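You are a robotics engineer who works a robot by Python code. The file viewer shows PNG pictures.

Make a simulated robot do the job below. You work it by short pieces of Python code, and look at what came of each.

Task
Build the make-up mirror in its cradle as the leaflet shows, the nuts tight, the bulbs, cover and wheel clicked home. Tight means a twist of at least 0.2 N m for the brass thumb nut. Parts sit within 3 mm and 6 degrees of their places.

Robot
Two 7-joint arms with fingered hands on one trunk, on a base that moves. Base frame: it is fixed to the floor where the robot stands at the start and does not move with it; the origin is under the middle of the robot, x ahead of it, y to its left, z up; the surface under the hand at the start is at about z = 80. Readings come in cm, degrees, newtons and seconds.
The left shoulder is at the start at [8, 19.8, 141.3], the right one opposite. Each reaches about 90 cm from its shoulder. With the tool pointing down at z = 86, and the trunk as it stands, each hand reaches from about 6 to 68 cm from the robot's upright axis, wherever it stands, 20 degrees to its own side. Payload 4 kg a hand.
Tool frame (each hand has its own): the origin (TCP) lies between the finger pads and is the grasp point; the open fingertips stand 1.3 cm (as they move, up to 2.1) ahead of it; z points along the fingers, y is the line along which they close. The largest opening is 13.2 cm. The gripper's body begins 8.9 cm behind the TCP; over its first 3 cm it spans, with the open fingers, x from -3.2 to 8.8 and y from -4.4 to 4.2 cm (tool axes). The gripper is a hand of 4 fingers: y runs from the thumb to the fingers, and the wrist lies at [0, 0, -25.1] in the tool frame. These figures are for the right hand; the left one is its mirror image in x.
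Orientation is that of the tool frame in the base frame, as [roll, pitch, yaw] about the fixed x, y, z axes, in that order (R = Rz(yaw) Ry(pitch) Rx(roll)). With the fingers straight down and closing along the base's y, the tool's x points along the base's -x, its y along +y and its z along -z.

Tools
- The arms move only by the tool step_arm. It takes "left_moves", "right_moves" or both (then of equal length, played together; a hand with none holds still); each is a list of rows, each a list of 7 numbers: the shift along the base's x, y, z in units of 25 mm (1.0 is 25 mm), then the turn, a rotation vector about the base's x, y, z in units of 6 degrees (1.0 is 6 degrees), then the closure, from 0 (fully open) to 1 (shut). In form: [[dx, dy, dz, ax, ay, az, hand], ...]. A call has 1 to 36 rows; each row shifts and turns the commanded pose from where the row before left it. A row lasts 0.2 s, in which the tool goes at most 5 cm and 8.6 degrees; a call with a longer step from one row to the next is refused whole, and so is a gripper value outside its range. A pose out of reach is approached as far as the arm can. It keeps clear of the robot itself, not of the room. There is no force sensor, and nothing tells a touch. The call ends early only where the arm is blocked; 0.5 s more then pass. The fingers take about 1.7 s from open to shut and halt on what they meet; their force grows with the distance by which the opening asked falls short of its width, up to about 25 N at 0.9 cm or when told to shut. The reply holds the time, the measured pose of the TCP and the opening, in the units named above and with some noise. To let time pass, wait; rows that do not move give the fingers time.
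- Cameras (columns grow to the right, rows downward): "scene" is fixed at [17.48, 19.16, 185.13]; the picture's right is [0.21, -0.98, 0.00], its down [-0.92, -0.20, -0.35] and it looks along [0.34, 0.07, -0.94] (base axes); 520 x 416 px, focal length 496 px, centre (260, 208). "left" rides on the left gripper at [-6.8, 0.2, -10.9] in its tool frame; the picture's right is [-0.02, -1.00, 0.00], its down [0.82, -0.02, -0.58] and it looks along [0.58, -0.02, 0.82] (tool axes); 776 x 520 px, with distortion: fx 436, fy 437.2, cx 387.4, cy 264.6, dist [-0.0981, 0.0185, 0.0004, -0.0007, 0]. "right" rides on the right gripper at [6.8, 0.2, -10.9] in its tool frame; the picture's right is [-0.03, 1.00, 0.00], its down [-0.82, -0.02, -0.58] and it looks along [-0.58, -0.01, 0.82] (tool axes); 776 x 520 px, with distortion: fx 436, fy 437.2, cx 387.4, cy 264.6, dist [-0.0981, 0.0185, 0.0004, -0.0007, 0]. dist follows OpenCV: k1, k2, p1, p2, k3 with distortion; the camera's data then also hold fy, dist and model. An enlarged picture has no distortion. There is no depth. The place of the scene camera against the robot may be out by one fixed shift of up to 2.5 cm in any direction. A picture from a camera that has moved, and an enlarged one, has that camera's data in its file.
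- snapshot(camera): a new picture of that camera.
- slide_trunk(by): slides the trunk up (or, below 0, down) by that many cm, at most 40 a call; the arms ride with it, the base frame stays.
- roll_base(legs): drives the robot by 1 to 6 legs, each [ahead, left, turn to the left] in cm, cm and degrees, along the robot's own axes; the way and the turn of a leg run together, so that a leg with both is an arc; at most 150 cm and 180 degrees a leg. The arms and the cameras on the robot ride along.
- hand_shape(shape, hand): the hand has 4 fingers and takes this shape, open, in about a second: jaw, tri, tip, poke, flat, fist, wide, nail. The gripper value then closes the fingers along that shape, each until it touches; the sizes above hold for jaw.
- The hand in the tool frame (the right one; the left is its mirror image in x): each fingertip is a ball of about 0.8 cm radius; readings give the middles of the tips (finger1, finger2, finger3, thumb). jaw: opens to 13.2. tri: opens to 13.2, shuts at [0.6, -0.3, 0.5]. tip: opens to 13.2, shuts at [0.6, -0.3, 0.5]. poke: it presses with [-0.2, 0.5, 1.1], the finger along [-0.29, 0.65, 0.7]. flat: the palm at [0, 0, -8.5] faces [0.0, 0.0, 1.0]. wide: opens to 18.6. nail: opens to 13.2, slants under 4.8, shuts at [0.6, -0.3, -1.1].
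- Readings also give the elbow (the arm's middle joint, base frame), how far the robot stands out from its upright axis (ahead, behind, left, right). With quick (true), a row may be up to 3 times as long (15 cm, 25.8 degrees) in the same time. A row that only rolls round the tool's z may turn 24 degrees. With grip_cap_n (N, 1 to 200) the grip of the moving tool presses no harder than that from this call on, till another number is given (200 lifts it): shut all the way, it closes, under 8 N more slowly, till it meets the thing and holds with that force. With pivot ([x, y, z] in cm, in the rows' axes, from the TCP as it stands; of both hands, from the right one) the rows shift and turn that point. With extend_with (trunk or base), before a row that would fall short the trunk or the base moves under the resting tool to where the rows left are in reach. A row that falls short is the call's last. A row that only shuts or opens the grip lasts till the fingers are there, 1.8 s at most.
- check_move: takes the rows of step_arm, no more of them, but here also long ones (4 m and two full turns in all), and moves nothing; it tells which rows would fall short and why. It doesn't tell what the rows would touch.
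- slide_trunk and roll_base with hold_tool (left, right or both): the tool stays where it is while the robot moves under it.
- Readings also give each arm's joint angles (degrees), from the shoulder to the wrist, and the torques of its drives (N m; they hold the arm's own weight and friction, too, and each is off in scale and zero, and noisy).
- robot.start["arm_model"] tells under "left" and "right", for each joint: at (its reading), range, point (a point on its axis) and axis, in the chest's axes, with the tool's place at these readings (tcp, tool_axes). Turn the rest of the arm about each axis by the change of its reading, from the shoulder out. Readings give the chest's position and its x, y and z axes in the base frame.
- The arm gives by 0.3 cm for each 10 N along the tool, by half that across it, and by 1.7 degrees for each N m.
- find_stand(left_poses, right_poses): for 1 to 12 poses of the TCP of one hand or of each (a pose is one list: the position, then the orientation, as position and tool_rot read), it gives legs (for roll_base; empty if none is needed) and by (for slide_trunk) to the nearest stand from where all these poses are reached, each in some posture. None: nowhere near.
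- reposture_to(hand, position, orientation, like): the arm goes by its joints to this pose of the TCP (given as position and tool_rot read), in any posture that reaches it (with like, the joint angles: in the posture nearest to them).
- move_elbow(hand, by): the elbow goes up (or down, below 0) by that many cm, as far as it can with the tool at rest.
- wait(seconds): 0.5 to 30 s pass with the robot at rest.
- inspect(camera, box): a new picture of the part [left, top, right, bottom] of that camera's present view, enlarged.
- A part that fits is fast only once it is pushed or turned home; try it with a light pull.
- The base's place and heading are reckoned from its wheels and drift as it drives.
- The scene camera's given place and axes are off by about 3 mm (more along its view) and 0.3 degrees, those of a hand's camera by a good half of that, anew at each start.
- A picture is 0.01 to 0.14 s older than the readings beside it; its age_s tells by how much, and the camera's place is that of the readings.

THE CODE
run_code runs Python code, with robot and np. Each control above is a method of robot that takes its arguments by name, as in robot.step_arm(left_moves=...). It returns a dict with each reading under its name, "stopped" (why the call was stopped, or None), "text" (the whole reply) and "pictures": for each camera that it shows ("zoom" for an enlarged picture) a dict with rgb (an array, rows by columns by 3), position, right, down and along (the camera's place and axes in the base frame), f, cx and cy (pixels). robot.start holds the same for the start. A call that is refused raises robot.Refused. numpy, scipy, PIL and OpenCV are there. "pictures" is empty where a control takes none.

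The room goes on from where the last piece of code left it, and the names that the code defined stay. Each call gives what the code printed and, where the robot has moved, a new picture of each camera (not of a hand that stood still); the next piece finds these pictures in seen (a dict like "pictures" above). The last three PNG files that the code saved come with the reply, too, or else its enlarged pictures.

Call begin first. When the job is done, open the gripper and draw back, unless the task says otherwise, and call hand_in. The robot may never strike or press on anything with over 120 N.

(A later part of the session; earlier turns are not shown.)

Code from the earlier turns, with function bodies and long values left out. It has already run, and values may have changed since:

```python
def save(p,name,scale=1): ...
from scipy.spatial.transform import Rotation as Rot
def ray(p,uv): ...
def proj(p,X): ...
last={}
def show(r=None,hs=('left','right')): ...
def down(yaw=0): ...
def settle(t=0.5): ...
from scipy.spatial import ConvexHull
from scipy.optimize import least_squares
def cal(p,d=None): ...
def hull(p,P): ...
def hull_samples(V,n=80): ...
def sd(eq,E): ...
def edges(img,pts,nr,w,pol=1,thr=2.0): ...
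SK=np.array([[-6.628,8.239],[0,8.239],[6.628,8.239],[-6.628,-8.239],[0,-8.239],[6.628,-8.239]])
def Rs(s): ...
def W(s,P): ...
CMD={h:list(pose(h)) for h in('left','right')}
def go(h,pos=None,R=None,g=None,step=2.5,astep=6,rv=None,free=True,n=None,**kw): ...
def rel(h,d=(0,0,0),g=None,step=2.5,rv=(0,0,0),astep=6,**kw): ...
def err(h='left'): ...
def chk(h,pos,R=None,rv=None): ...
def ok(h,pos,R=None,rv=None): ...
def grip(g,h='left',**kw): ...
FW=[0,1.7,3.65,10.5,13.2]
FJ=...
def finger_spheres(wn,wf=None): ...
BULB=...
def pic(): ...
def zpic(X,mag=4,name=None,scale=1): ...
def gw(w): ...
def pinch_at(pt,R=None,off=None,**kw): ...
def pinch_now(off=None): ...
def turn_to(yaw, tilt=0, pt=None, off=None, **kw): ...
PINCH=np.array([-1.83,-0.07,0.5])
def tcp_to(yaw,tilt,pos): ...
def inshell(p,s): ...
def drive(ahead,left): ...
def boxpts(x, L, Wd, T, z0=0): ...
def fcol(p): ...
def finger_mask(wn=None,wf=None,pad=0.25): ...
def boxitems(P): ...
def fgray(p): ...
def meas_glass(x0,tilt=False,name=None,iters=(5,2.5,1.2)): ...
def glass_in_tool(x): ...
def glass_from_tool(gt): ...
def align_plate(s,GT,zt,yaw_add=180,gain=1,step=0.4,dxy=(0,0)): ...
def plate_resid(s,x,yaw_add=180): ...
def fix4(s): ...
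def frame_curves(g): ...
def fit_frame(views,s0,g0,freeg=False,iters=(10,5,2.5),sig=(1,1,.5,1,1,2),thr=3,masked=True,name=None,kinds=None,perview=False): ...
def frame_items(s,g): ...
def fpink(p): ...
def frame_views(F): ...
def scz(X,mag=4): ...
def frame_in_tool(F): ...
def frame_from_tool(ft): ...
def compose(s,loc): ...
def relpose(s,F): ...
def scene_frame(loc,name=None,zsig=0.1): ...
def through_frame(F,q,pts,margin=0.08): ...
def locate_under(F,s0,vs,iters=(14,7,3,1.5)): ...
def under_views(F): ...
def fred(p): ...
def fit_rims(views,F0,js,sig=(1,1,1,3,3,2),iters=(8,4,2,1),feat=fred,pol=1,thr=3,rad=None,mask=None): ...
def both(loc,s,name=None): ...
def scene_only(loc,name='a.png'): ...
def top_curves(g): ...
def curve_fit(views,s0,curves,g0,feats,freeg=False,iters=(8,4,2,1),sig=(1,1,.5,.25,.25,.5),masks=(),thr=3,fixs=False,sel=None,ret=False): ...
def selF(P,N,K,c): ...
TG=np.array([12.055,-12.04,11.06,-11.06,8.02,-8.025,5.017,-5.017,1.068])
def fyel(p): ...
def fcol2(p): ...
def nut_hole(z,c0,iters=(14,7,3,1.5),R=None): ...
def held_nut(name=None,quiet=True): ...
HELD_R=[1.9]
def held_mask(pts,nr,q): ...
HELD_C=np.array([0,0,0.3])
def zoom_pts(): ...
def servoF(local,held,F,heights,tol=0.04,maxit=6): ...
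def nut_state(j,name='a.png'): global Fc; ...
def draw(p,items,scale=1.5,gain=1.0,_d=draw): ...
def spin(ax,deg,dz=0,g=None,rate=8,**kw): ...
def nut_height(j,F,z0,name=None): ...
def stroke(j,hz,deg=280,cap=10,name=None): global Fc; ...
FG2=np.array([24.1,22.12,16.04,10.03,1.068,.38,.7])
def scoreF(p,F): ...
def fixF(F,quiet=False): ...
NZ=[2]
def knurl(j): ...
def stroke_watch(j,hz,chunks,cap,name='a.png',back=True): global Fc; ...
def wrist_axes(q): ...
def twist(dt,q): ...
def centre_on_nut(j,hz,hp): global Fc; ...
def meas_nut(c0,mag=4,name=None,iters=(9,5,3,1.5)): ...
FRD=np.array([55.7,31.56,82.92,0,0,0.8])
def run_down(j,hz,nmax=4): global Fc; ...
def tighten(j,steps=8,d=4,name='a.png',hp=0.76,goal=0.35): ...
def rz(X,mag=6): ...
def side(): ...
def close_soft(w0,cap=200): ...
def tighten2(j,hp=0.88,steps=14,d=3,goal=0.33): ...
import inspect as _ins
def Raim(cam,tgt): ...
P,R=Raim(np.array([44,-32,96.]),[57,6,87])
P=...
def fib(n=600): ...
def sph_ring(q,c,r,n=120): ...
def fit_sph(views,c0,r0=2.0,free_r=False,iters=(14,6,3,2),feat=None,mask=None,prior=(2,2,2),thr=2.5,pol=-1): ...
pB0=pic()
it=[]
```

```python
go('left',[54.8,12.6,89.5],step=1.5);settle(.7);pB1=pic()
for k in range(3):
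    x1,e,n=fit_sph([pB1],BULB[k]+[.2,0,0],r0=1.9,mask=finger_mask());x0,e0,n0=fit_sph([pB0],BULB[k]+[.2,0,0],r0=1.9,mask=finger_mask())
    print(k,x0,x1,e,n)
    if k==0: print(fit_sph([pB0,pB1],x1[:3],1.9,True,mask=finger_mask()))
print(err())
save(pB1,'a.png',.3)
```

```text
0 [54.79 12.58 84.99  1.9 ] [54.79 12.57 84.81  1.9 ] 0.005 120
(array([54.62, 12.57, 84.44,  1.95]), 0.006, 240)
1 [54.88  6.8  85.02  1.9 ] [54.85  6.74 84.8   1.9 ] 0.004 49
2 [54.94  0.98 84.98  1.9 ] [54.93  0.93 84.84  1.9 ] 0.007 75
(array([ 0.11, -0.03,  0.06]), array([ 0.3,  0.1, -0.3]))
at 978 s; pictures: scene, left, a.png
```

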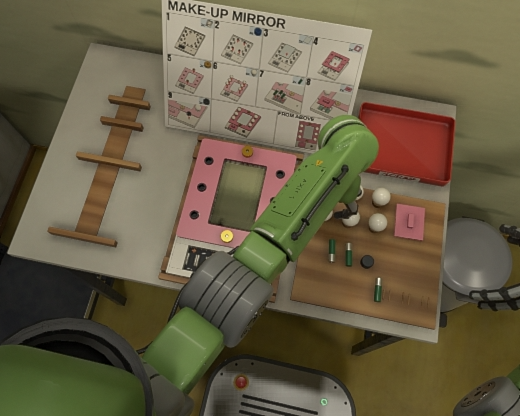

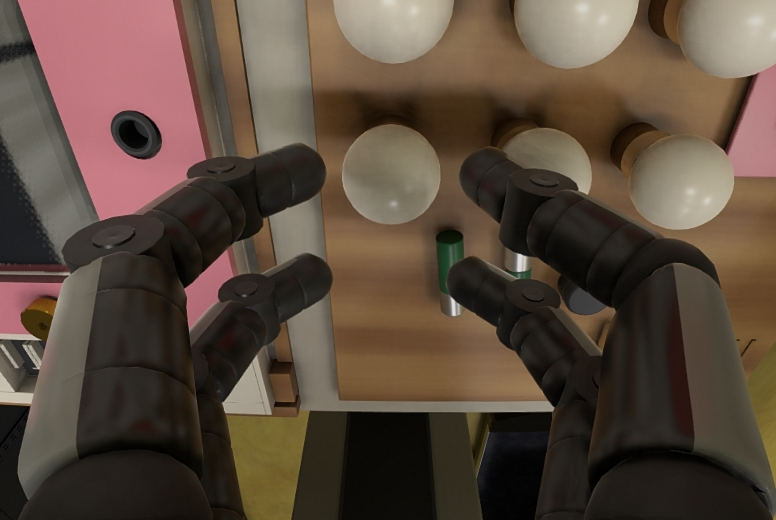

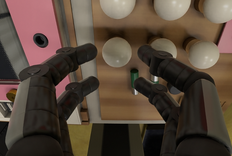

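```python
BR=1.9;BOFF=np.array([-0.03,-0.07,0.5])
def meas_bulb(c,p=None):
    p=p or pic();x,e,n=fit_sph([p],c,r0=BR,mask=finger_mask(pad=.15));return x[:3],e,n,p
def approach_bulb(c,hov=(2.2,)):
    c=np.array(c,float)
    for hv in hov:
        pinch_at(c+[0,0,hv],off=BOFF,step=1.2);settle()
        c,e,n,p=meas_bulb(c);print(' hover',hv,c,e,n)
    for it in range(4):
        d=c-pinch_now(BOFF)
        pinch_at(pinch_now(BOFF)+d*(1 if it==0 else .85),off=BOFF,step=.5);settle()
        c,e,n,p=meas_bulb(c);d=c-pinch_now(BOFF);print(' at',c,e,n,'resid',d)
        if np.hypot(d[0],d[1])<.06 and abs(d[2])<.15: break
    return c,p
c,p=approach_bulb([54.79,12.57,84.85])
save(draw(p,[('poly',sph_ring(p,c,BR)[0],1)],1.2),'a.png')
z=rz(c,5);save(z['rgb'][::-1,::-1].copy(),'b.png',1.)
```

```text
hover 2.2 [54.75 12.53 84.87] 0.004 120
 at [54.82 12.6  84.91] 0.004 113 resid [0.07 0.07 0.04]
 at [54.81 12.65 84.92] 0.004 111 resid [-0.    0.06  0.01]
 at [54.76 12.6  84.9 ] 0.003 103 resid [-0.05 -0.04 -0.02]
 at [54.79 12.5  84.94] 0.003 103 resid [ 0.03 -0.11  0.04]
at 984 s; pictures: scene, left, a.png, b.png
```

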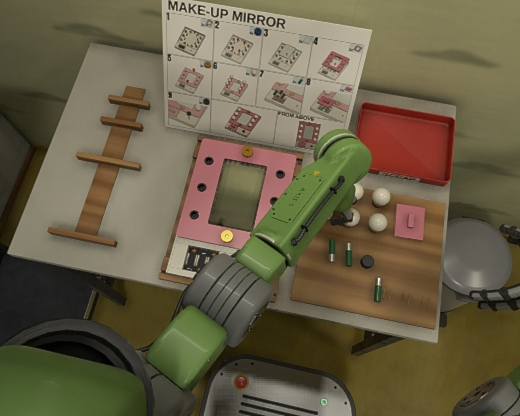

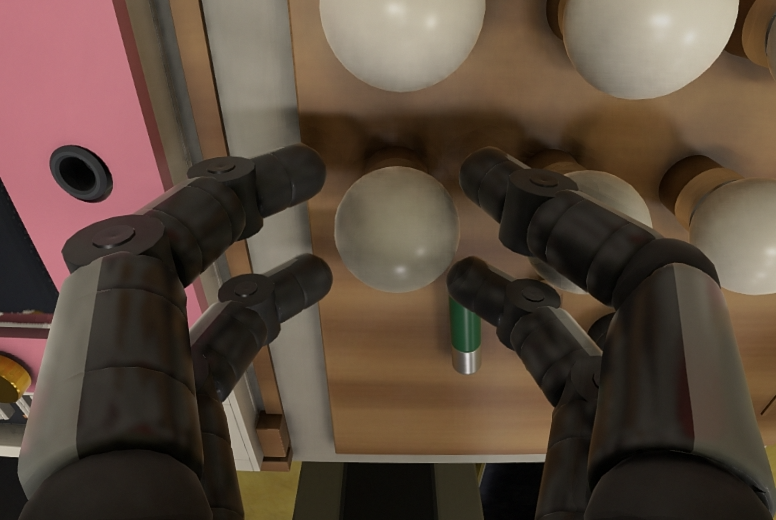

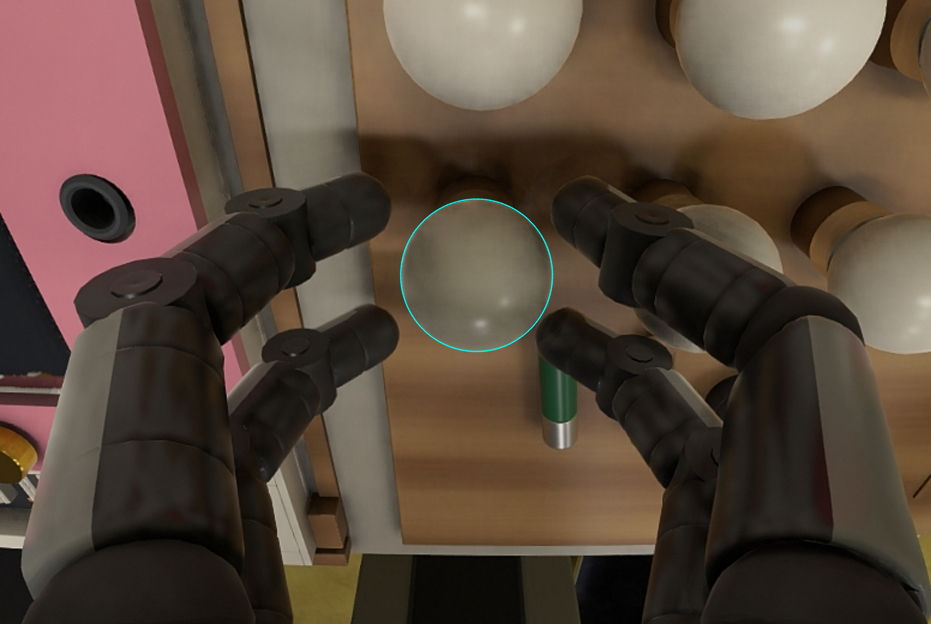

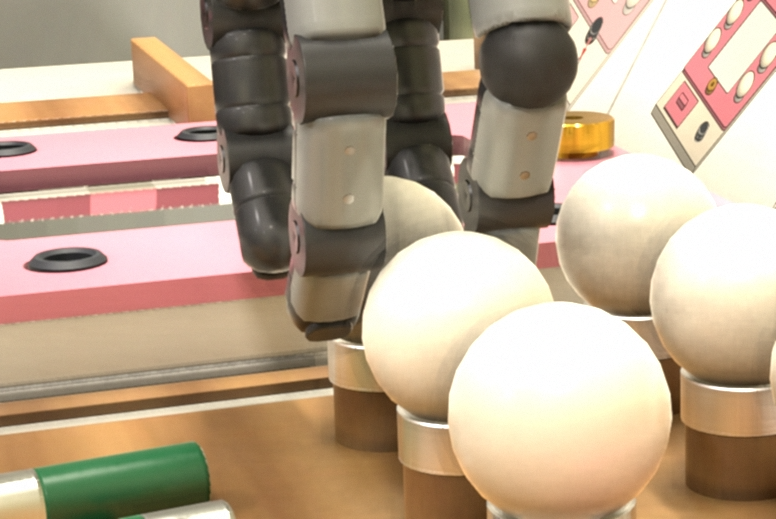

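```python
rel('left',[0,-.06,0]);settle();c,e,n,p=meas_bulb(c);print(c-pinch_now(BOFF))
grip(gw(2.9),grip_cap_n=8);settle(.5);c,e,n,p=meas_bulb(c);print(c-pinch_now(BOFF))
grip(1.0);settle(1.2);c1,e,n,p=meas_bulb(c);print(c1-pinch_now(BOFF),e,n,last['left_grip_width'],last['left_fingertips'])
save(draw(p,[('poly',sph_ring(p,c1,BR)[0],1)],1.),'a.png')
```

```text
[ 0.06 -0.1   0.03]
[ 0.05 -0.1   0.01]
[-0.01  0.03  0.07] 0.004 43 1.58 [[-1.78, 1.5, 0.42], [1.79, 1.47, 0.49], [1.78, -1.58, 0.49], [-1.91, -1.55, 0.49]]
at 989 s; pictures: scene, left, a.png
```

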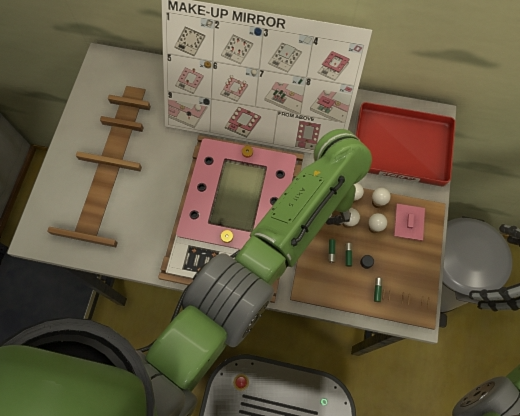

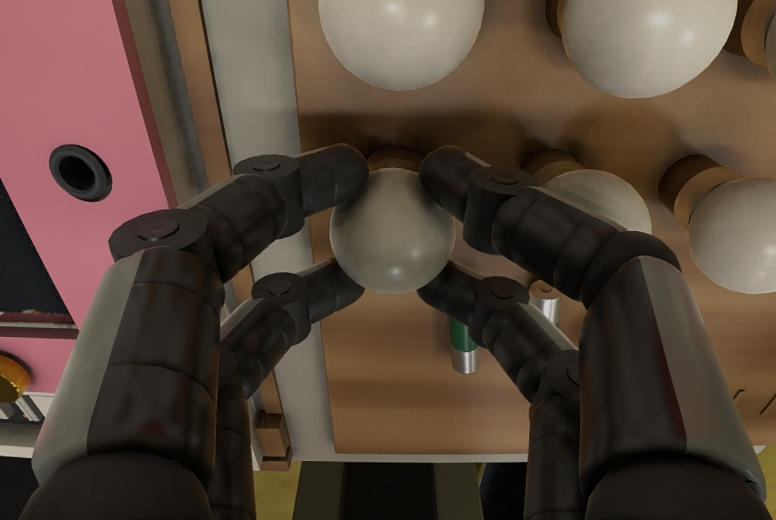

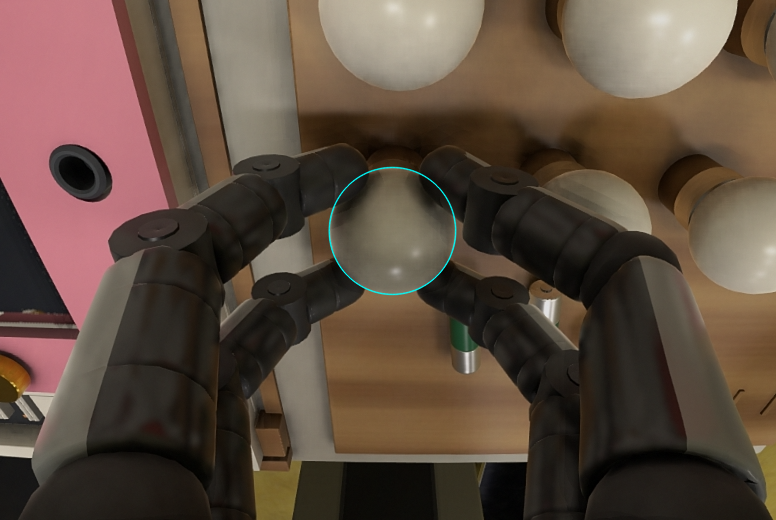

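```python
rel('left',[0,0,2.4],step=.5);rel('left',[0,0,5.6],step=1.2);settle(.7)
c1,e,n,p=meas_bulb(pinch_now(BOFF));print(c1-pinch_now(BOFF),e,n,last['left_grip_width'])
zb=rz(c1-[0,0,2],6);save(zb['rgb'][::-1,::-1].copy(),'b.png',1.4)
z=zpic(c1+[1,0,-1],3);save(z,'a.png')
```

```text
[-0.03 -0.02  0.05] 0.006 35 1.57
at 992 s; pictures: scene, left, b.png, a.png
```

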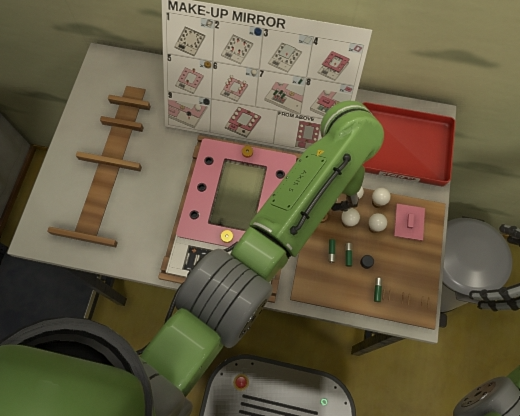

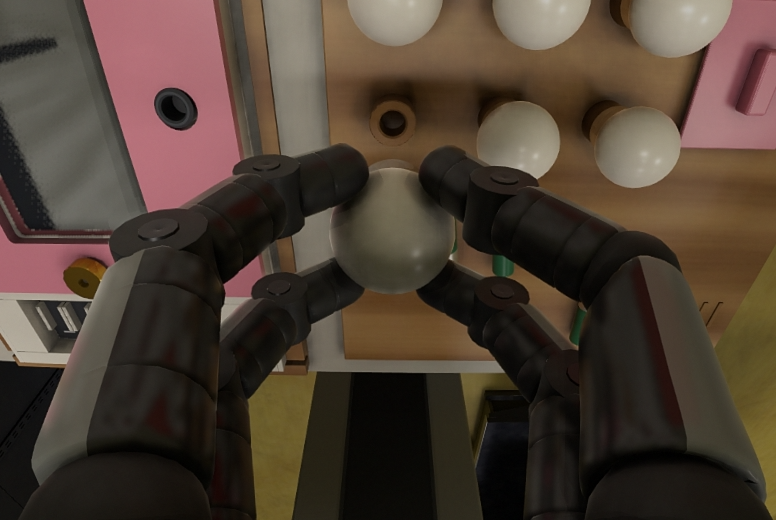

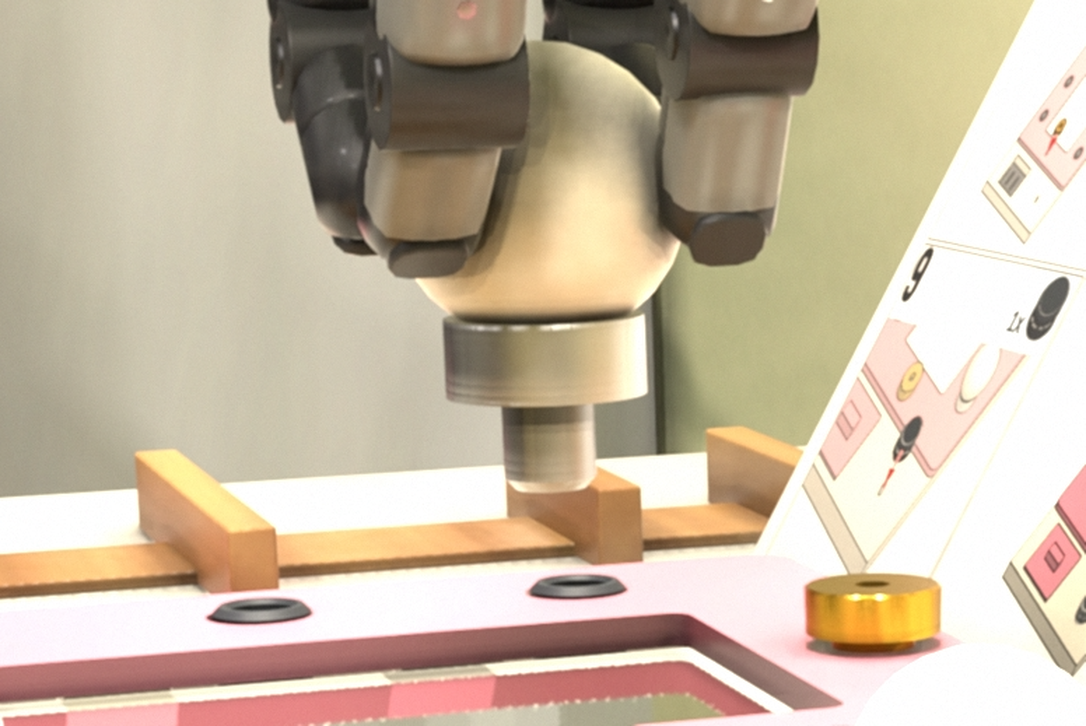

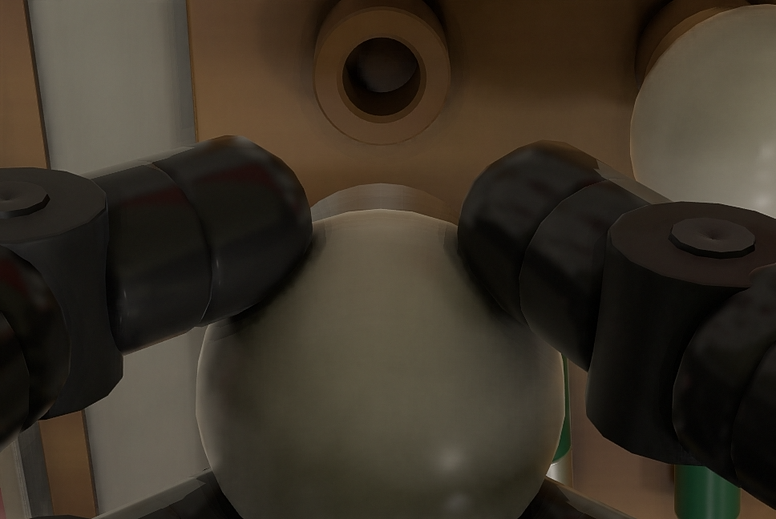

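```python
def ring(c,a,r,n=72):
    a=a/np.linalg.norm(a);u=np.cross(a,[0,1.,0]);u/=np.linalg.norm(u);v=np.cross(a,u);t=np.linspace(0,2*np.pi,n,endpoint=False)
    N=np.outer(np.cos(t),u)+np.outer(np.sin(t),v);return c+r*N,N
BG=dict(rc=1.26,c0=1.62,c1=2.62,rp=.57,tip=3.8)
def bulb_parts(c,a,g=None):
    g=g or BG;a=a/np.linalg.norm(a)
    col=np.vstack([ring(c+a*d,a,g['rc'])[0] for d in(g['c0'],g['c1'])])
    peg=np.vstack([ring(c+a*d,a,r)[0] for d,r in((g['c1'],g['rp']),(g['tip']-.1,g['rp']),(g['tip'],g['rp']-.1))])
    return col,peg
def fit_side(z,c0,free=False,iters=(22,8,3)):
    # bulb pose from the right camera: sideways shift, height and sideways lean
    z=cal(z);im=fcol(z);v=c0-z['position'];s=np.cross(v,[0,0,1.]);s/=np.linalg.norm(s);keys=list(BG)
    def un(x): 
        g=dict(zip(keys,x[3:]));return c0+s*x[0]+[0,0,x[1]],np.array([0,0,-1.])+s*x[2],g
    x=np.r_[0,0,0,[BG[k] for k in keys]];x0=x.copy()
    for w in iters:
        c,a,g=un(x);col,peg=bulb_parts(c,a,g);obs=[]
        Xs,N=sph_ring(z,c,BR,160);uv=proj(z,Xs);nr=proj(z,Xs+.01*N)-uv;nr/=np.linalg.norm(nr,axis=1)[:,None]
        H=[hull(z,P) for P in(Xs,col,peg)]
        Fs=finger_spheres(1.5);Fw=Fs[:,:3]@CMD['left'][1].T+c-CMD['left'][1]@BOFF;V=Fw-z['position']
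        for j in range(3):
            pts,nn=(uv,nr) if j==0 else hull_samples(H[j][0],90)
            m=np.ones(len(pts),bool)
            for k in range(3):
                if k!=j: m&=sd(H[k][1],pts)>3
            D=np.array([ray(z,u)[1] for u in pts]);t=D@V.T;m&=(np.sqrt(np.maximum(np.sum(V*V,1)[None]-t*t,0))-Fs[None,:,3]-.12).min(1)>0
            if m.sum()<3: continue
            E,o_,mm=edges(im,pts[m],nn[m],w,0,1.5)
            if len(E)>2: obs.append((j,E))
        def raw(xx):
            c,a,g=un(xx);col,peg=bulb_parts(c,a,g);M=(sph_ring(z,c,BR,160)[0],col,peg)
            return np.concatenate([sd(hull(z,M[j])[1],E) for j,E in obs])
        def res(xx):
            e=raw(xx);f=max(.8,w/5);return np.r_[np.sign(e)*np.sqrt(np.log1p((e/f)**2))*.6,(xx[3:]-x0[3:])*(3 if free and w<10 else 1e4),xx[2]*5]
        x=least_squares(res,x,x_scale=.1,max_nfev=20).x
    c,a,g=un(x);return dict(x=x,c=c,a=a,g=g,s=s,e=round(float(np.median(np.abs(raw(x)))),2),n=[(j,len(E)) for j,E in obs])
def side_items(z,r):
    z=cal(z);col,peg=bulb_parts(r['c'],r['a'],r['g']);out=[('poly',sph_ring(z,r['c'],BR)[0],1)]
    for P in(col,peg): out.append(('poly',P[ConvexHull(proj(z,P)).vertices],1))
    return out
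def flip(im): return (np.array(im) if not isinstance(im,dict) else im['rgb'])[::-1,::-1].copy()
r1=fit_side(zb,c1,True);print(r1)
d=draw(zb,side_items(zb,r1),1.3);print(type(d));save(flip(d),'a.png')
```

```text
{'x': array([-0.02,  0.17,  0.  ,  1.28,  1.58,  2.55,  0.58,  3.75]), 'c': array([54.72, 12.53, 93.12]), 'a': array([ 0., -0., -1.]), 'g': {'rc': np.float64(1.2772261682070467), 'c0': np.float64(1.5825089900368536), 'c1': np.float64(2.5540989220085426), 'rp': np.float64(0.5821556018402421), 'tip': np.float64(3.75381639316936)}, 's': array([ 0.97, -0.24,  0.  ]), 'e': 0.12, 'n': [(0, 17), (1, 44), (2, 57)]}
<class 'numpy.ndarray'>
at 992 s; pictures: a.png
```

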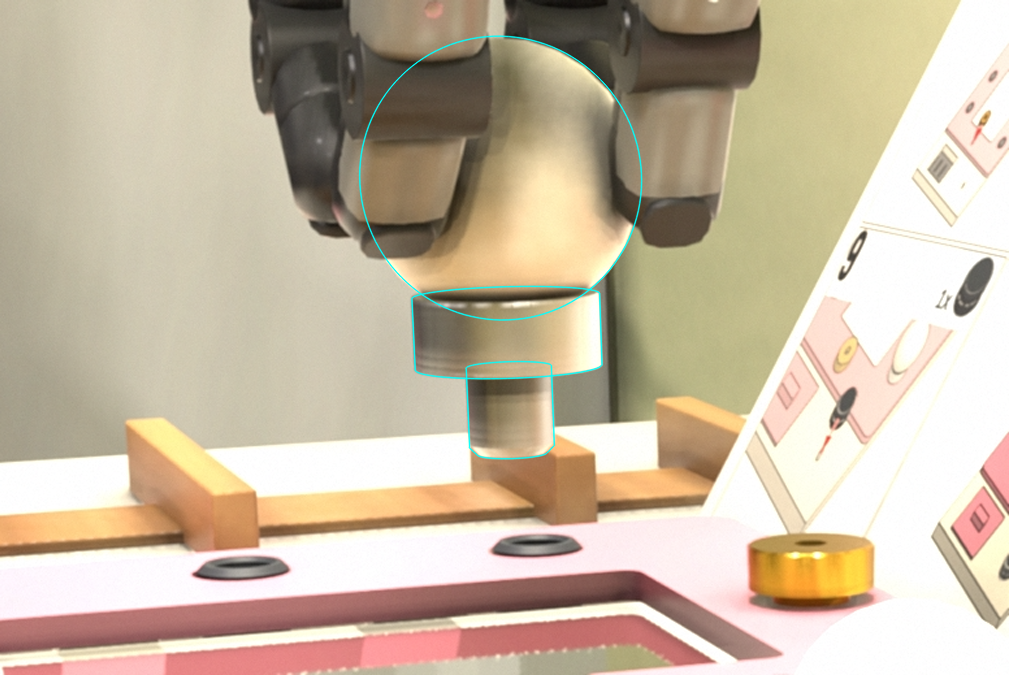

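```python
BG.update(rc=1.275,c0=1.58,c1=2.56,rp=.58,tip=3.76)
def held_bulb(p=None):
    p=p or pic();x,e,n=fit_sph([p],pinch_now(BOFF),r0=BR,mask=finger_mask(pad=.05),iters=(8,4,2),prior=(.3,.3,.3))
    return (x[:3]-CMD['left'][0])@CMD['left'][1],e,n
def collar_left(z,hb):
    R=z['cmd'][1];c=z['cmd'][0]+R@hb;im=fcol(z);x=np.zeros(2)
    def cir(x,n=240):
        a=R@np.array([x[0],x[1],1.]);a/=np.linalg.norm(a);return ring(c+a*BG['c1'],a,BG['rc'],n)
    for w in(12,5,3):
        X,N=cir(x);m=(N@R[:,0])<-np.cos(np.radians(40));X,N=X[m],N[m];uv=proj(z,X);nr=proj(z,X+.01*N)-uv;nr/=np.linalg.norm(nr,axis=1)[:,None]
        m=finger_mask(pad=.03)(uv,nr,z);E,o_,mm=edges(im,uv[m],nr[m],w,0,.8)
        f=lambda xx:sd(hull(z,cir(xx)[0])[1],E)
        x=least_squares(f,x,loss='cauchy',f_scale=max(.6,w/5),x_scale=.02).x
    return x,round(float(np.median(np.abs(f(x)))),2),len(E)
hb,e,n=held_bulb();print(hb,e,n)
z=zpic(pinch_now(hb),3);hz,e,n=held_bulb(z);print('zoom',hz,e,n,'collar',np.round(collar_left(z,hz)[0],3),collar_left(z,hz)[1:])
def side_tilt():
    c=pinch_now(hb);z=rz(c-[0,0,2],6);r=fit_side(z,c)
    return r,z
rA,zA=side_tilt();RA=CMD['left'][1].copy();print(np.round(rA['x'][:3],3),rA['e'],rA['n'])
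turn_to(-90,0,off=hb);settle(.7)
rB,zB=side_tilt();RB=CMD['left'][1].copy();print(np.round(rB['x'][:3],3),rB['e'],rB['n'])
A=np.array([(rA['s']@RA)[:2],(rB['s']@RB)[:2]]);print('lean in tool axes',np.round(np.linalg.solve(A,[rA['x'][2],rB['x'][2]]),3),err())
save(flip(draw(zB,side_items(zB,rB),1.)),'a.png')
```

```text
[ 0.01 -0.09  0.47] 0.009 42
zoom [ 0.02 -0.05  0.46] 0.002 49 collar [-0.01 -0.01] (0.12, 52)
[-0.01  0.19 -0.  ] 0.14 [(0, 17), (1, 43), (2, 58)]
[ 0.    0.21 -0.04] 0.26 [(0, 43), (1, 43), (2, 54)]
lean in tool axes [ 0.01 -0.04] (array([ 0.07, -0.11,  0.08]), array([0.1, 0.2, 0. ]))
at 996 s; pictures: scene, left, a.png
```

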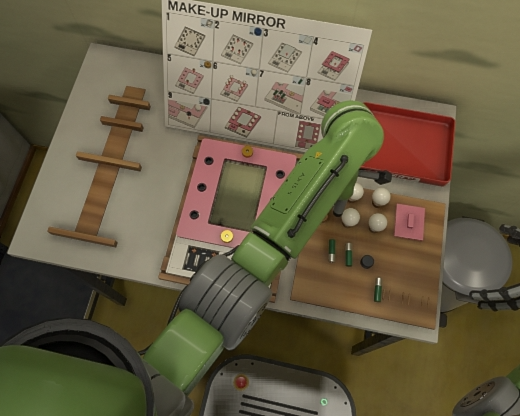

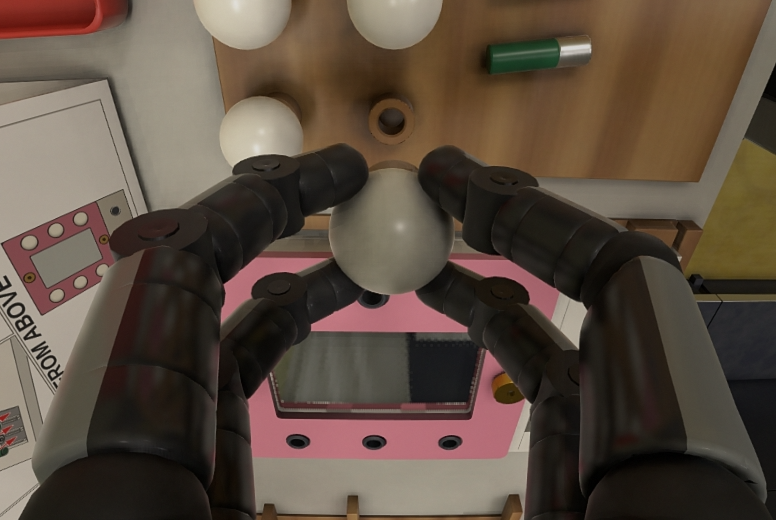

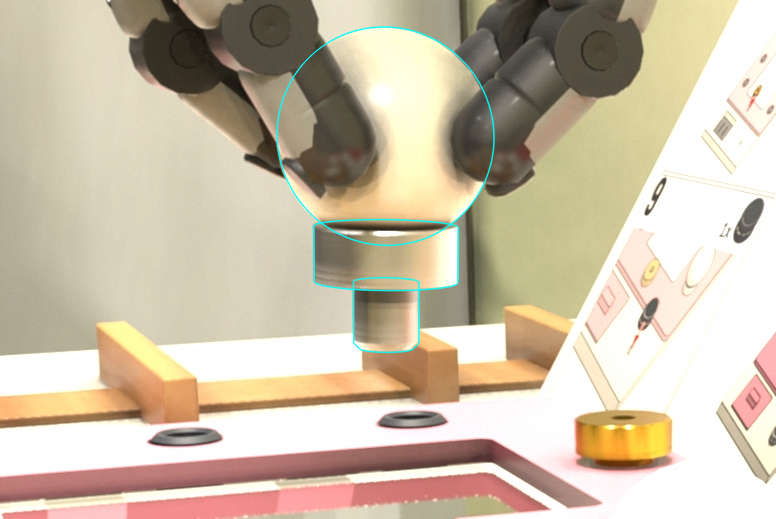

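```python
print(SK)
HELD_R[0]=2.2;HELD_C[:]=BOFF-PINCH
lean=np.linalg.solve(A,[rA['x'][2],rB['x'][2]])
def upright(yaw,lean):
    a=np.r_[lean,1.];a/=np.linalg.norm(a);v=np.cross(a,[0,0,1.])
    return down(yaw)@Rot.from_rotvec(v/np.linalg.norm(v)*np.arcsin(np.linalg.norm(v))).as_matrix()
def tip_off():
    a=np.r_[lean,1.];a/=np.linalg.norm(a);return hb+a*BG['tip']
hb=np.array([0.01,-.08,.47])
j=int(np.argmax(SK[:3,0]));print(j)
Ft=FRD.copy();Ft[:3]-=err()[0]
turn_to(0,0,W(Ft,[*SK[j],5]),off=tip_off())
pinch_at(W(Ft,[*SK[j],3]),upright(0,lean),off=tip_off());settle(.7);show(hs=('left',))
Fc,p=fixF(Ft)
Fc,off=servoF(SK[j],tip_off,Fc,(1.5,.7),tol=.05)
print(held_bulb(),err())
z=rz(W(Fc,[*SK[j],1.5]),6);save(flip(z),'b.png',1.4)
p=pic();save(draw(p,frame_items(Fc,FG2),1.2),'a.png')
```

```text
[[-6.63  8.24]
 [ 0.    8.24]
 [ 6.63  8.24]
 [-6.63 -8.24]
 [ 0.   -8.24]
 [ 6.63 -8.24]]
2
left [62.39, 40.25, 90.48] [177.9, 0.4, -180.0] w 1.6 q [9.1, 10.0, 63.8, 15.6, 32.3, -107.5, 115.4]
t 1001.0 stopped None
frame [55.41 31.35 82.62 -0.03 -0.2   0.54] guess [55.45 31.37 82.51] 0.15 337 [0, 2, 4, 5, 11, 12, 13, 14, 15, 16, 17] 31.5
 h 1.5 resid [0.05 0.13 0.13]
 h 0.7 resid [ 0.08 -0.02  0.03]
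 h 0.7 resid [-0.03  0.01  0.  ]
(array([-0.34, -0.01,  0.2 ]), 0.012, 33) (array([ 0.12, -0.12,  0.12]), array([-0.01,  0.13,  0.01]))
at 1005 s; pictures: scene, left, b.png, a.png
```

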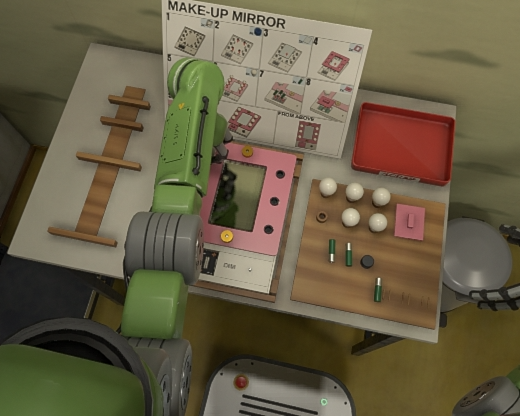

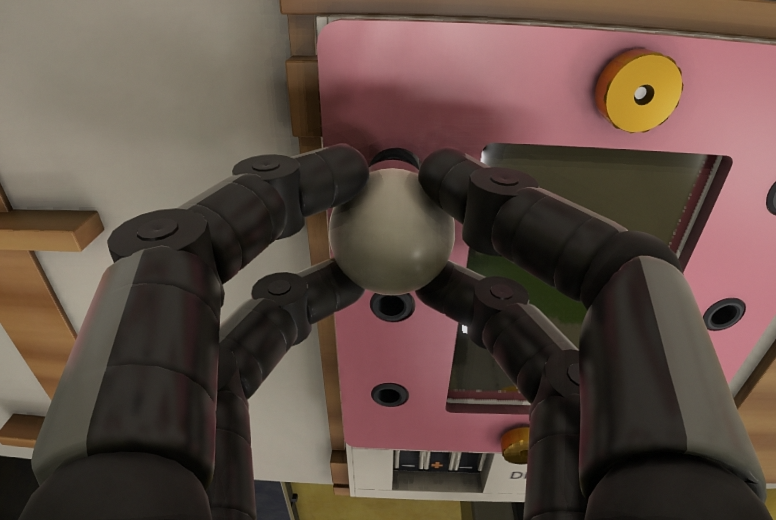

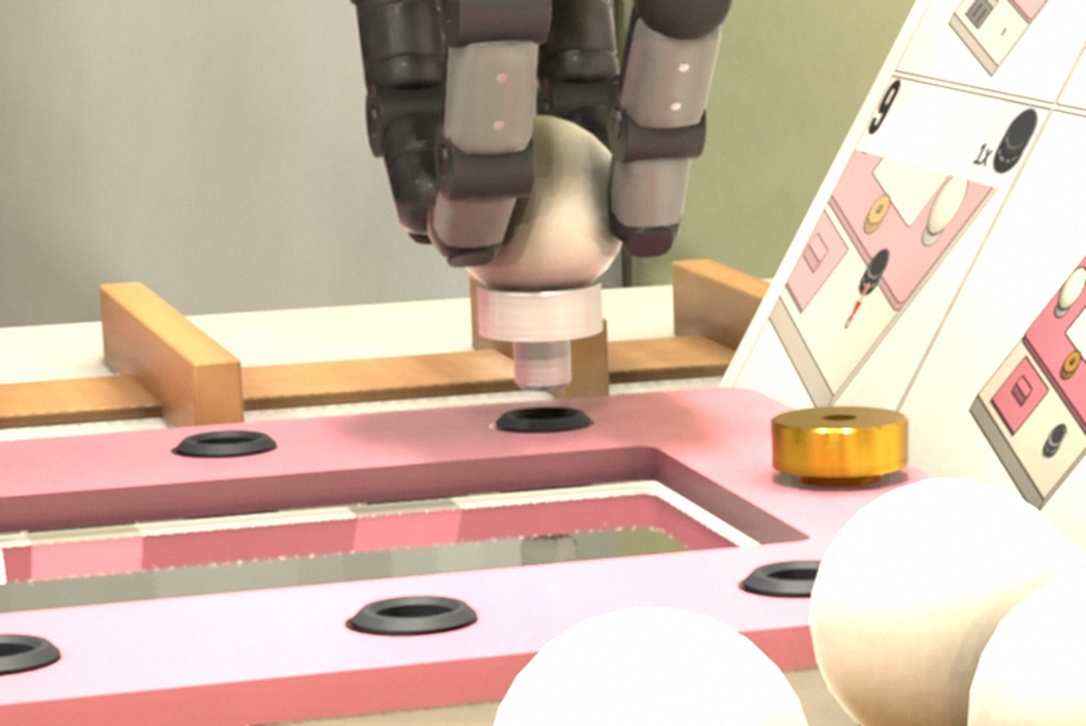

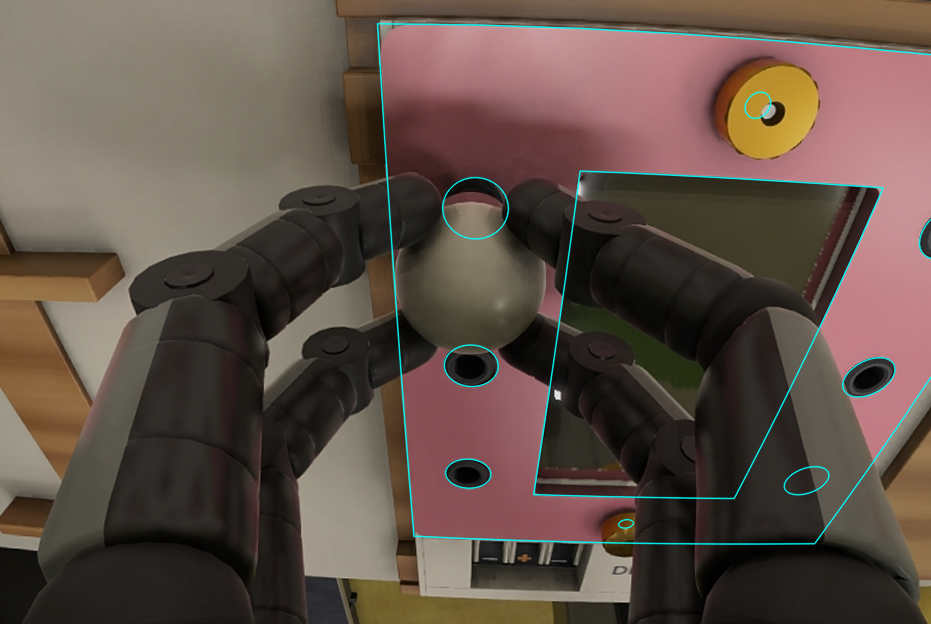

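```python
def held_bulb(p=None):
    p=p or pic();fm=finger_mask(pad=.05)
    x,e,n=fit_sph([p],pinch_now(BOFF),r0=BR,mask=lambda uv,nr,q:fm(uv,nr,q)&(nr[:,1]>-.6),iters=(8,4,2),prior=(.3,.3,.3))
    return (x[:3]-CMD['left'][0])@CMD['left'][1],e,n
print([k for k in last if 'torq' in k or 'left' in k])
TK=[k for k in last if 'torq' in k and k.startswith('left')][0]
def tq(n=3):
    return np.mean([settle(.5)[TK] for i in range(n)],0)
t0=tq(2);print(t0,held_bulb())
ims=[];Xs=W(Fc,[*SK[j],1.5])
def crop(z,X,w=110,h=130):
    u,v=proj(cal(z),X);u=int(u);v=int(v);return flip(z['rgb'][max(0,v-h):v+h,max(0,u-w):u+w])
for k in range(4):
    rel('left',[0,0,-.35],step=.2);t=tq(2);print(k,'tip h',round(float(relpose(Fc,np.r_[pinch_now(tip_off()),0,0,0])[2]),2),t-t0,err()[0],held_bulb())
    ims.append(crop(rz(Xs,6),Xs))
save(np.hstack(ims),'a.png',1.4)
```

```text
['left_position', 'left_tool_rot', 'left_grip_width', 'left_shape', 'left_fingertips', 'left_joint angles', 'left_joint torques', 'left_elbow', 'right_joint torques', 'trunk travel left (down, up)']
[ 1.24 15.82 13.38  5.08 -0.23  0.07  0.  ] (array([-0.07, -0.01,  0.3 ]), 0.008, 28)
0 tip h 0.35 [ 0.22 -0.05 -0.04 -0.    0.01  0.07 -0.02] [ 0.07 -0.01  0.03] (array([-0.04, -0.03,  0.37]), 0.005, 32)
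1 tip h -0.0 [ 0.14  0.18  0.02 -0.04  0.01  0.04 -0.02] [0.26 0.   0.13] (array([-0.06, -0.05,  0.31]), 0.004, 30)
2 tip h -0.35 [-0.11  0.3  -0.09  0.05  0.1   0.09 -0.03] [ 0.16 -0.1   0.06] (array([-0.01, -0.13,  0.26]), 0.002, 25)
3 tip h -0.7 [ 0.09  0.17 -0.22 -0.14 -0.01  0.04 -0.01] [ 0.21 -0.1   0.28] (array([-0.01, -0.14,  0.26]), 0.003, 25)
at 1013 s; pictures: scene, left, a.png
```

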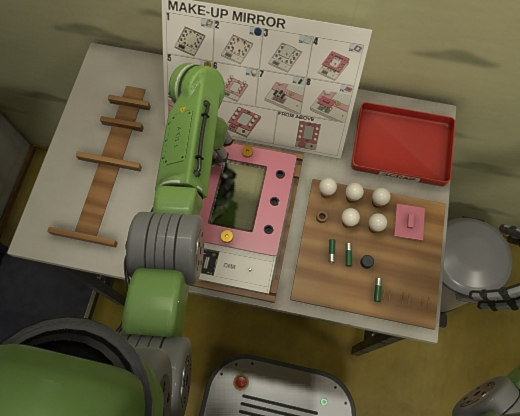

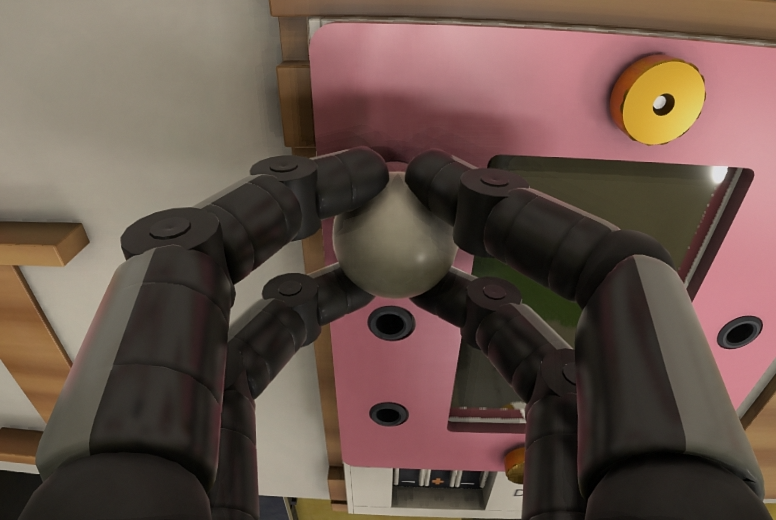

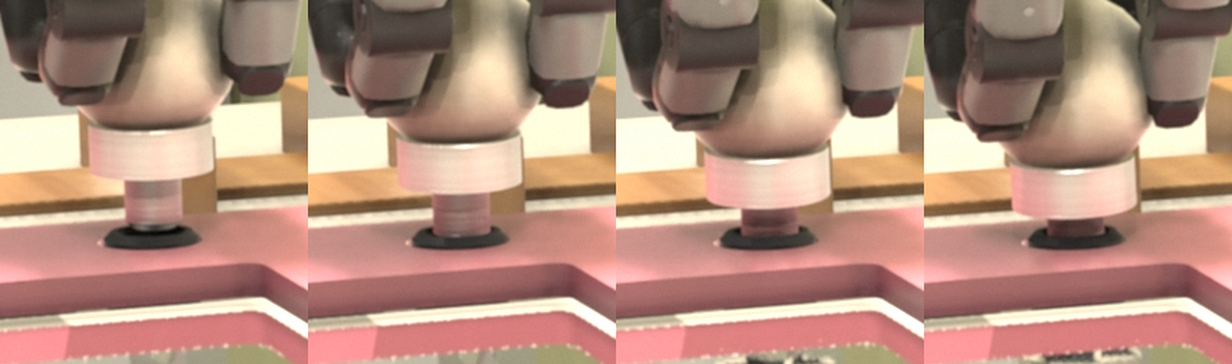

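```python
print(last['left_grip_width'],last['left_fingertips'])
ims=[]
for k in range(3):
    rel('left',[0,0,-.25],step=.2,free=False);t=tq(2);print(k,'tip h',round(float(relpose(Fc,np.r_[pinch_now(tip_off()),0,0,0])[2]),2),t-t0,err()[0],held_bulb(),last['left_fingertips'])
    ims.append(crop(rz(Xs,6),Xs))
save(np.hstack(ims),'a.png',1.6)
```

```text
1.42 [[-1.82, 0.82, 0.32], [1.77, 1.03, 0.37], [1.77, -1.27, 0.35], [-1.77, -1.12, 0.25]]
0 tip h -0.95 [ 0.07  0.17 -0.14 -0.04  0.02  0.04 -0.02] [ 0.01 -0.05  0.18] (array([-0.02, -0.16,  0.24]), 0.004, 24) [[-1.82, 0.83, 0.29], [1.77, 1.03, 0.37], [1.77, -1.27, 0.35], [-1.77, -1.12, 0.25]]
1 tip h -1.2 [-0.14 -0.83 -0.6  -0.3   0.18 -0.05  0.  ] [-0.03 -0.01  0.34] (array([-0.05, -0.15,  0.2 ]), 0.004, 24) [[-1.82, 0.83, 0.29], [1.77, 1.03, 0.37], [1.84, -1.2, 0.39], [-1.77, -1.12, 0.25]]
2 tip h -1.45 [-0.69 -2.65 -2.39 -1.31  0.37  0.08  0.  ] [0.12 0.03 0.39] (array([-0.05, -0.03,  0.14]), 0.004, 23) [[-1.87, 0.94, 0.29], [1.82, 0.99, 0.3], [1.8, -1.11, 0.32], [-1.8, -0.73, 0.25]]
at 1018 s; pictures: scene, left, a.png
```

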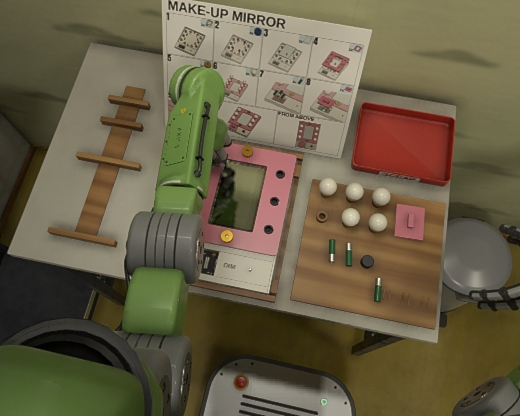

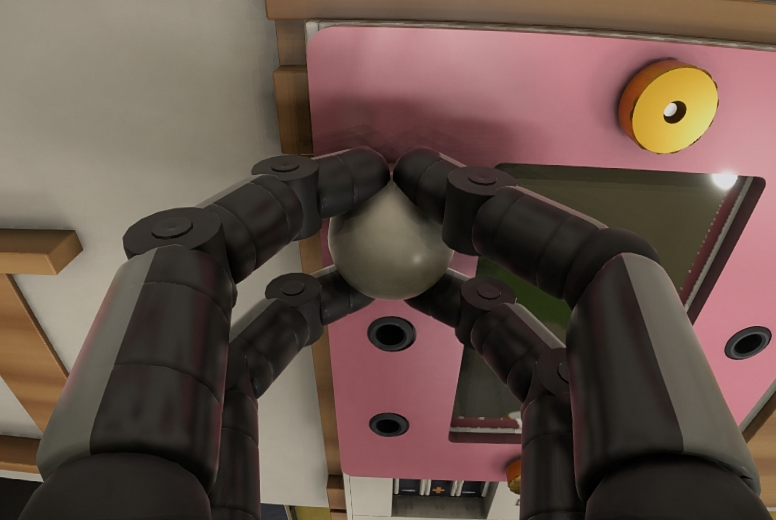

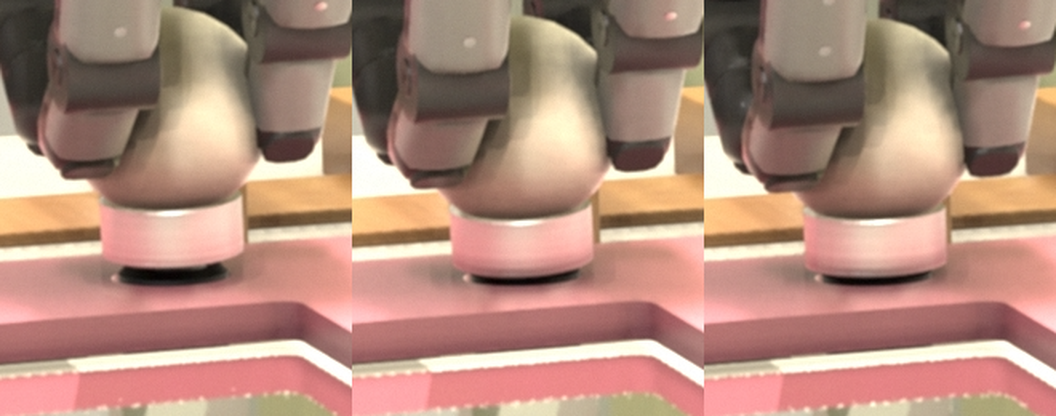

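```python
rel('left',[0,0,.3],step=.3,free=False);grip(gw(3.7));settle(.8)
ims=[crop(rz(Xs,6),Xs)]
rel('left',[0,0,4.2],step=.8);go('left',None,down(0));settle()
cB=W(Fc,[*SK[j],2.76]);cB,e,n,p=meas_bulb(cB);Fc,p=fixF(Fc);print(cB,e,n,'local',relpose(Fc,np.r_[cB,0,0,0])[:3]-[*SK[j],0])
ims.append(crop(rz(Xs,6),Xs))
grip(gw(0.1),grip_cap_n=200);settle(.7);print(last['left_fingertips'])
pinch_at(cB+[0,0,3.2],step=1);settle();t0=tq(2)
for k in range(5):
    rel('left',[0,0,-.3],step=.2,free=False);t=tq(1);print(k,round(pinch_now()[2]-cB[2],2),t-t0,err()[0],last['left_fingertips'][0],last['left_fingertips'][3])
    if t[1]-t0[1]<-1.5: ims.append(crop(rz(Xs,6),Xs))
    if t[1]-t0[1]<-9: break
save(np.hstack(ims),'a.png',1.4)
```

```text
OFF left [ 0.06 -0.09  0.49] [-0.01  0.03  0.01] []
frame [55.52 31.46 82.69 -0.19 -0.2   0.47] guess [55.61 31.6  82.65] 0.17 343 [0, 5, 11, 12, 13, 14, 15, 16, 17] 27.0
[62.17 39.87 85.56] 0.005 117 local [0.1  0.11 2.88]
[[-1.83, 0.43, 0.53], [1.82, 0.37, 0.41], [1.78, -0.58, 0.44], [-1.87, -0.37, 0.53]]
0 2.9 [ 0.17  0.33 -0.06 -0.   -0.05  0.01  0.03] [-0.   -0.01  0.35] [-1.83, 0.43, 0.53] [-1.87, -0.37, 0.53]
1 2.6 [ 0.08  0.02 -0.02  0.04 -0.04 -0.01 -0.03] [ 0.11 -0.05  0.29] [-1.83, 0.43, 0.53] [-1.87, -0.37, 0.53]
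2 2.3 [ 0.   -2.24 -2.02 -1.1  -0.02  0.25  0.02] [0.05 0.08 0.51] [-1.83, 0.43, 0.53] [-1.87, -0.37, 0.53]
3 2.0 [-0.89 -4.39 -3.97 -2.03  0.32  0.32  0.  ] [0.05 0.08 0.78] [-1.83, 0.43, 0.53] [-1.87, -0.37, 0.53]
4 1.7 [-0.92 -4.92 -5.54 -2.47  0.36  0.9  -0.06] [0.06 0.09 1.06] [-1.83, 0.43, 0.53] [-1.87, -0.37, 0.53]
at 1033 s; pictures: scene, left, a.png
```

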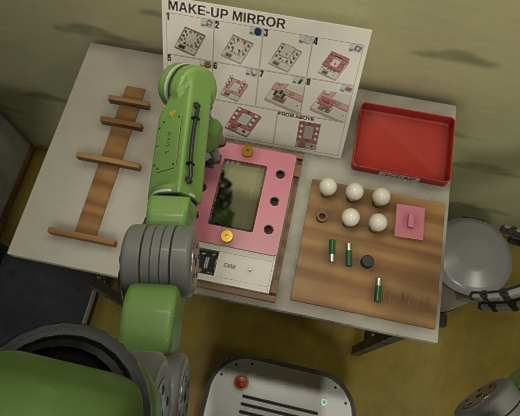

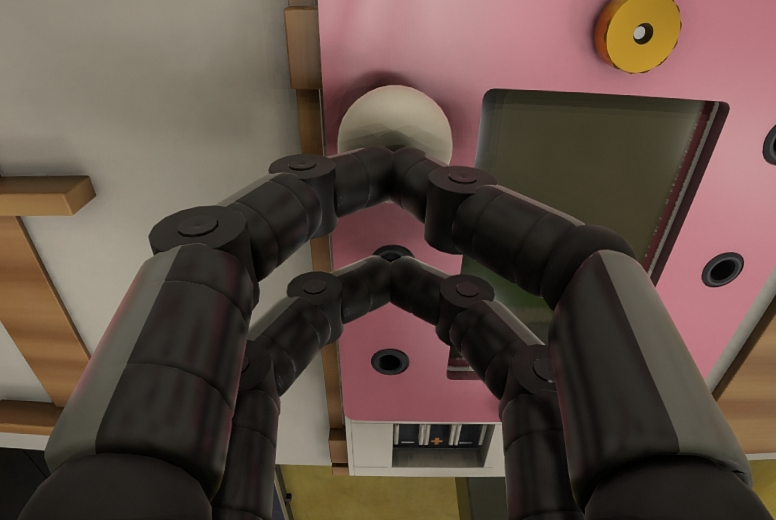

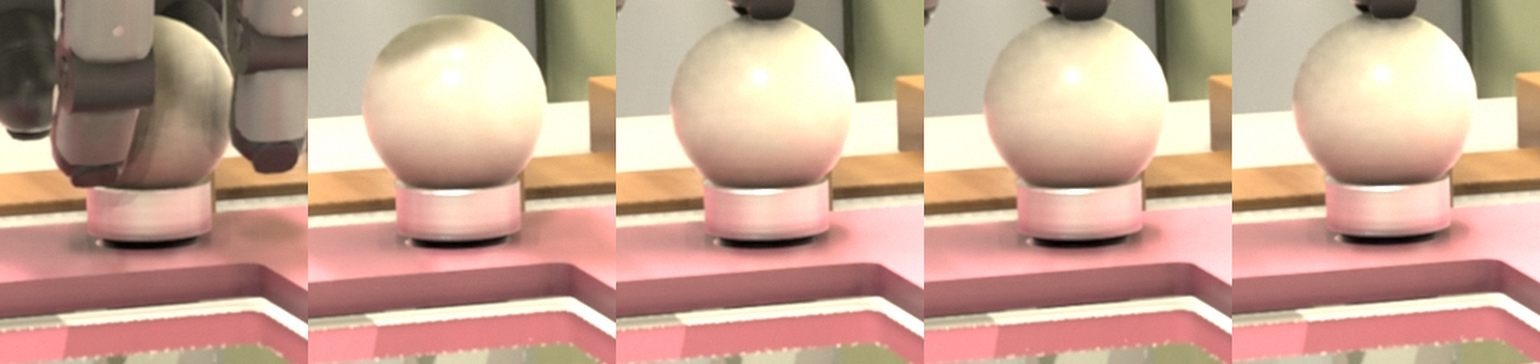

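```python
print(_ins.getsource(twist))
AM=robot.start['arm_model']['left'];print(AM.keys() if isinstance(AM,dict) else type(AM))
print([k for k in last if 'chest' in k])
```

```text
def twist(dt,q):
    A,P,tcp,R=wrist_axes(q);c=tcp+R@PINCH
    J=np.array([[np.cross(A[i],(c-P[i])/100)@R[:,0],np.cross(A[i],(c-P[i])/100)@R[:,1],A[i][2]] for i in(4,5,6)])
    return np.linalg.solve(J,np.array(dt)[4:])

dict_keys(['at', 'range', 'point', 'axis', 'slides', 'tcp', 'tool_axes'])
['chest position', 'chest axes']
at 1033 s; pictures: none, as the robot has not moved
```

```python
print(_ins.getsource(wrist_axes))
def force(dt,q=None,off=None):
    # force that the hand exerts on the thing (N, base axes), from the change of the drive torques
    q=last['left_joint angles'] if q is None else q
    A,P,tcp,R=wrist_axes(q);c=tcp+R@(PINCH if off is None else off)
    J=np.array([np.cross(A[i],(c-P[i])/100) for i in range(7)]);w=1/np.array([.3,.3,.3,.2,.08,.08,.04])
    return np.linalg.lstsq(J*w[:,None],np.array(dt)*w,rcond=None)[0]
print(force(t-t0))
ims=[]
for k in range(4):
    rel('left',[0,0,-.25],step=.2,free=False);t=tq(1);f=force(t-t0);print(k,round(pinch_now()[2]-cB[2],2),f,err()[0])
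    ims.append(crop(rz(Xs,6),Xs))
    if f[2]<-24 or np.hypot(f[0],f[1])>12: break
rel('left',[0,0,3],step=.6,free=False);settle()
ims.append(crop(rz(Xs,6),Xs))
cB,e,n,p=meas_bulb(cB);Fc,p=fixF(Fc);print(cB,e,n,'local',relpose(Fc,np.r_[cB,0,0,0])[:3]-[*SK[j],0])
save(np.hstack(ims),'a.png',1.4)
```

```text
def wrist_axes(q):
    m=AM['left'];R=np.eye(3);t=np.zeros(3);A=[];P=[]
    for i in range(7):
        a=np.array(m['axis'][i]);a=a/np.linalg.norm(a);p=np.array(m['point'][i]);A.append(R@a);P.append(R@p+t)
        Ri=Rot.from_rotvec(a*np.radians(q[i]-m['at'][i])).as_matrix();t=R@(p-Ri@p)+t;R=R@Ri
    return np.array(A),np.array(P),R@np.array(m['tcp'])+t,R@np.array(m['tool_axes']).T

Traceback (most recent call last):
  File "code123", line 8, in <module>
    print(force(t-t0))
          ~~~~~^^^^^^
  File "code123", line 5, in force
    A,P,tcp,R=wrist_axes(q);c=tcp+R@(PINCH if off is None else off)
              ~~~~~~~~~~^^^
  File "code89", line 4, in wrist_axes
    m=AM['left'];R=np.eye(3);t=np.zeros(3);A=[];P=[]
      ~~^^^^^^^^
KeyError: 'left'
at 1033 s; pictures: none, as the robot has not moved
```

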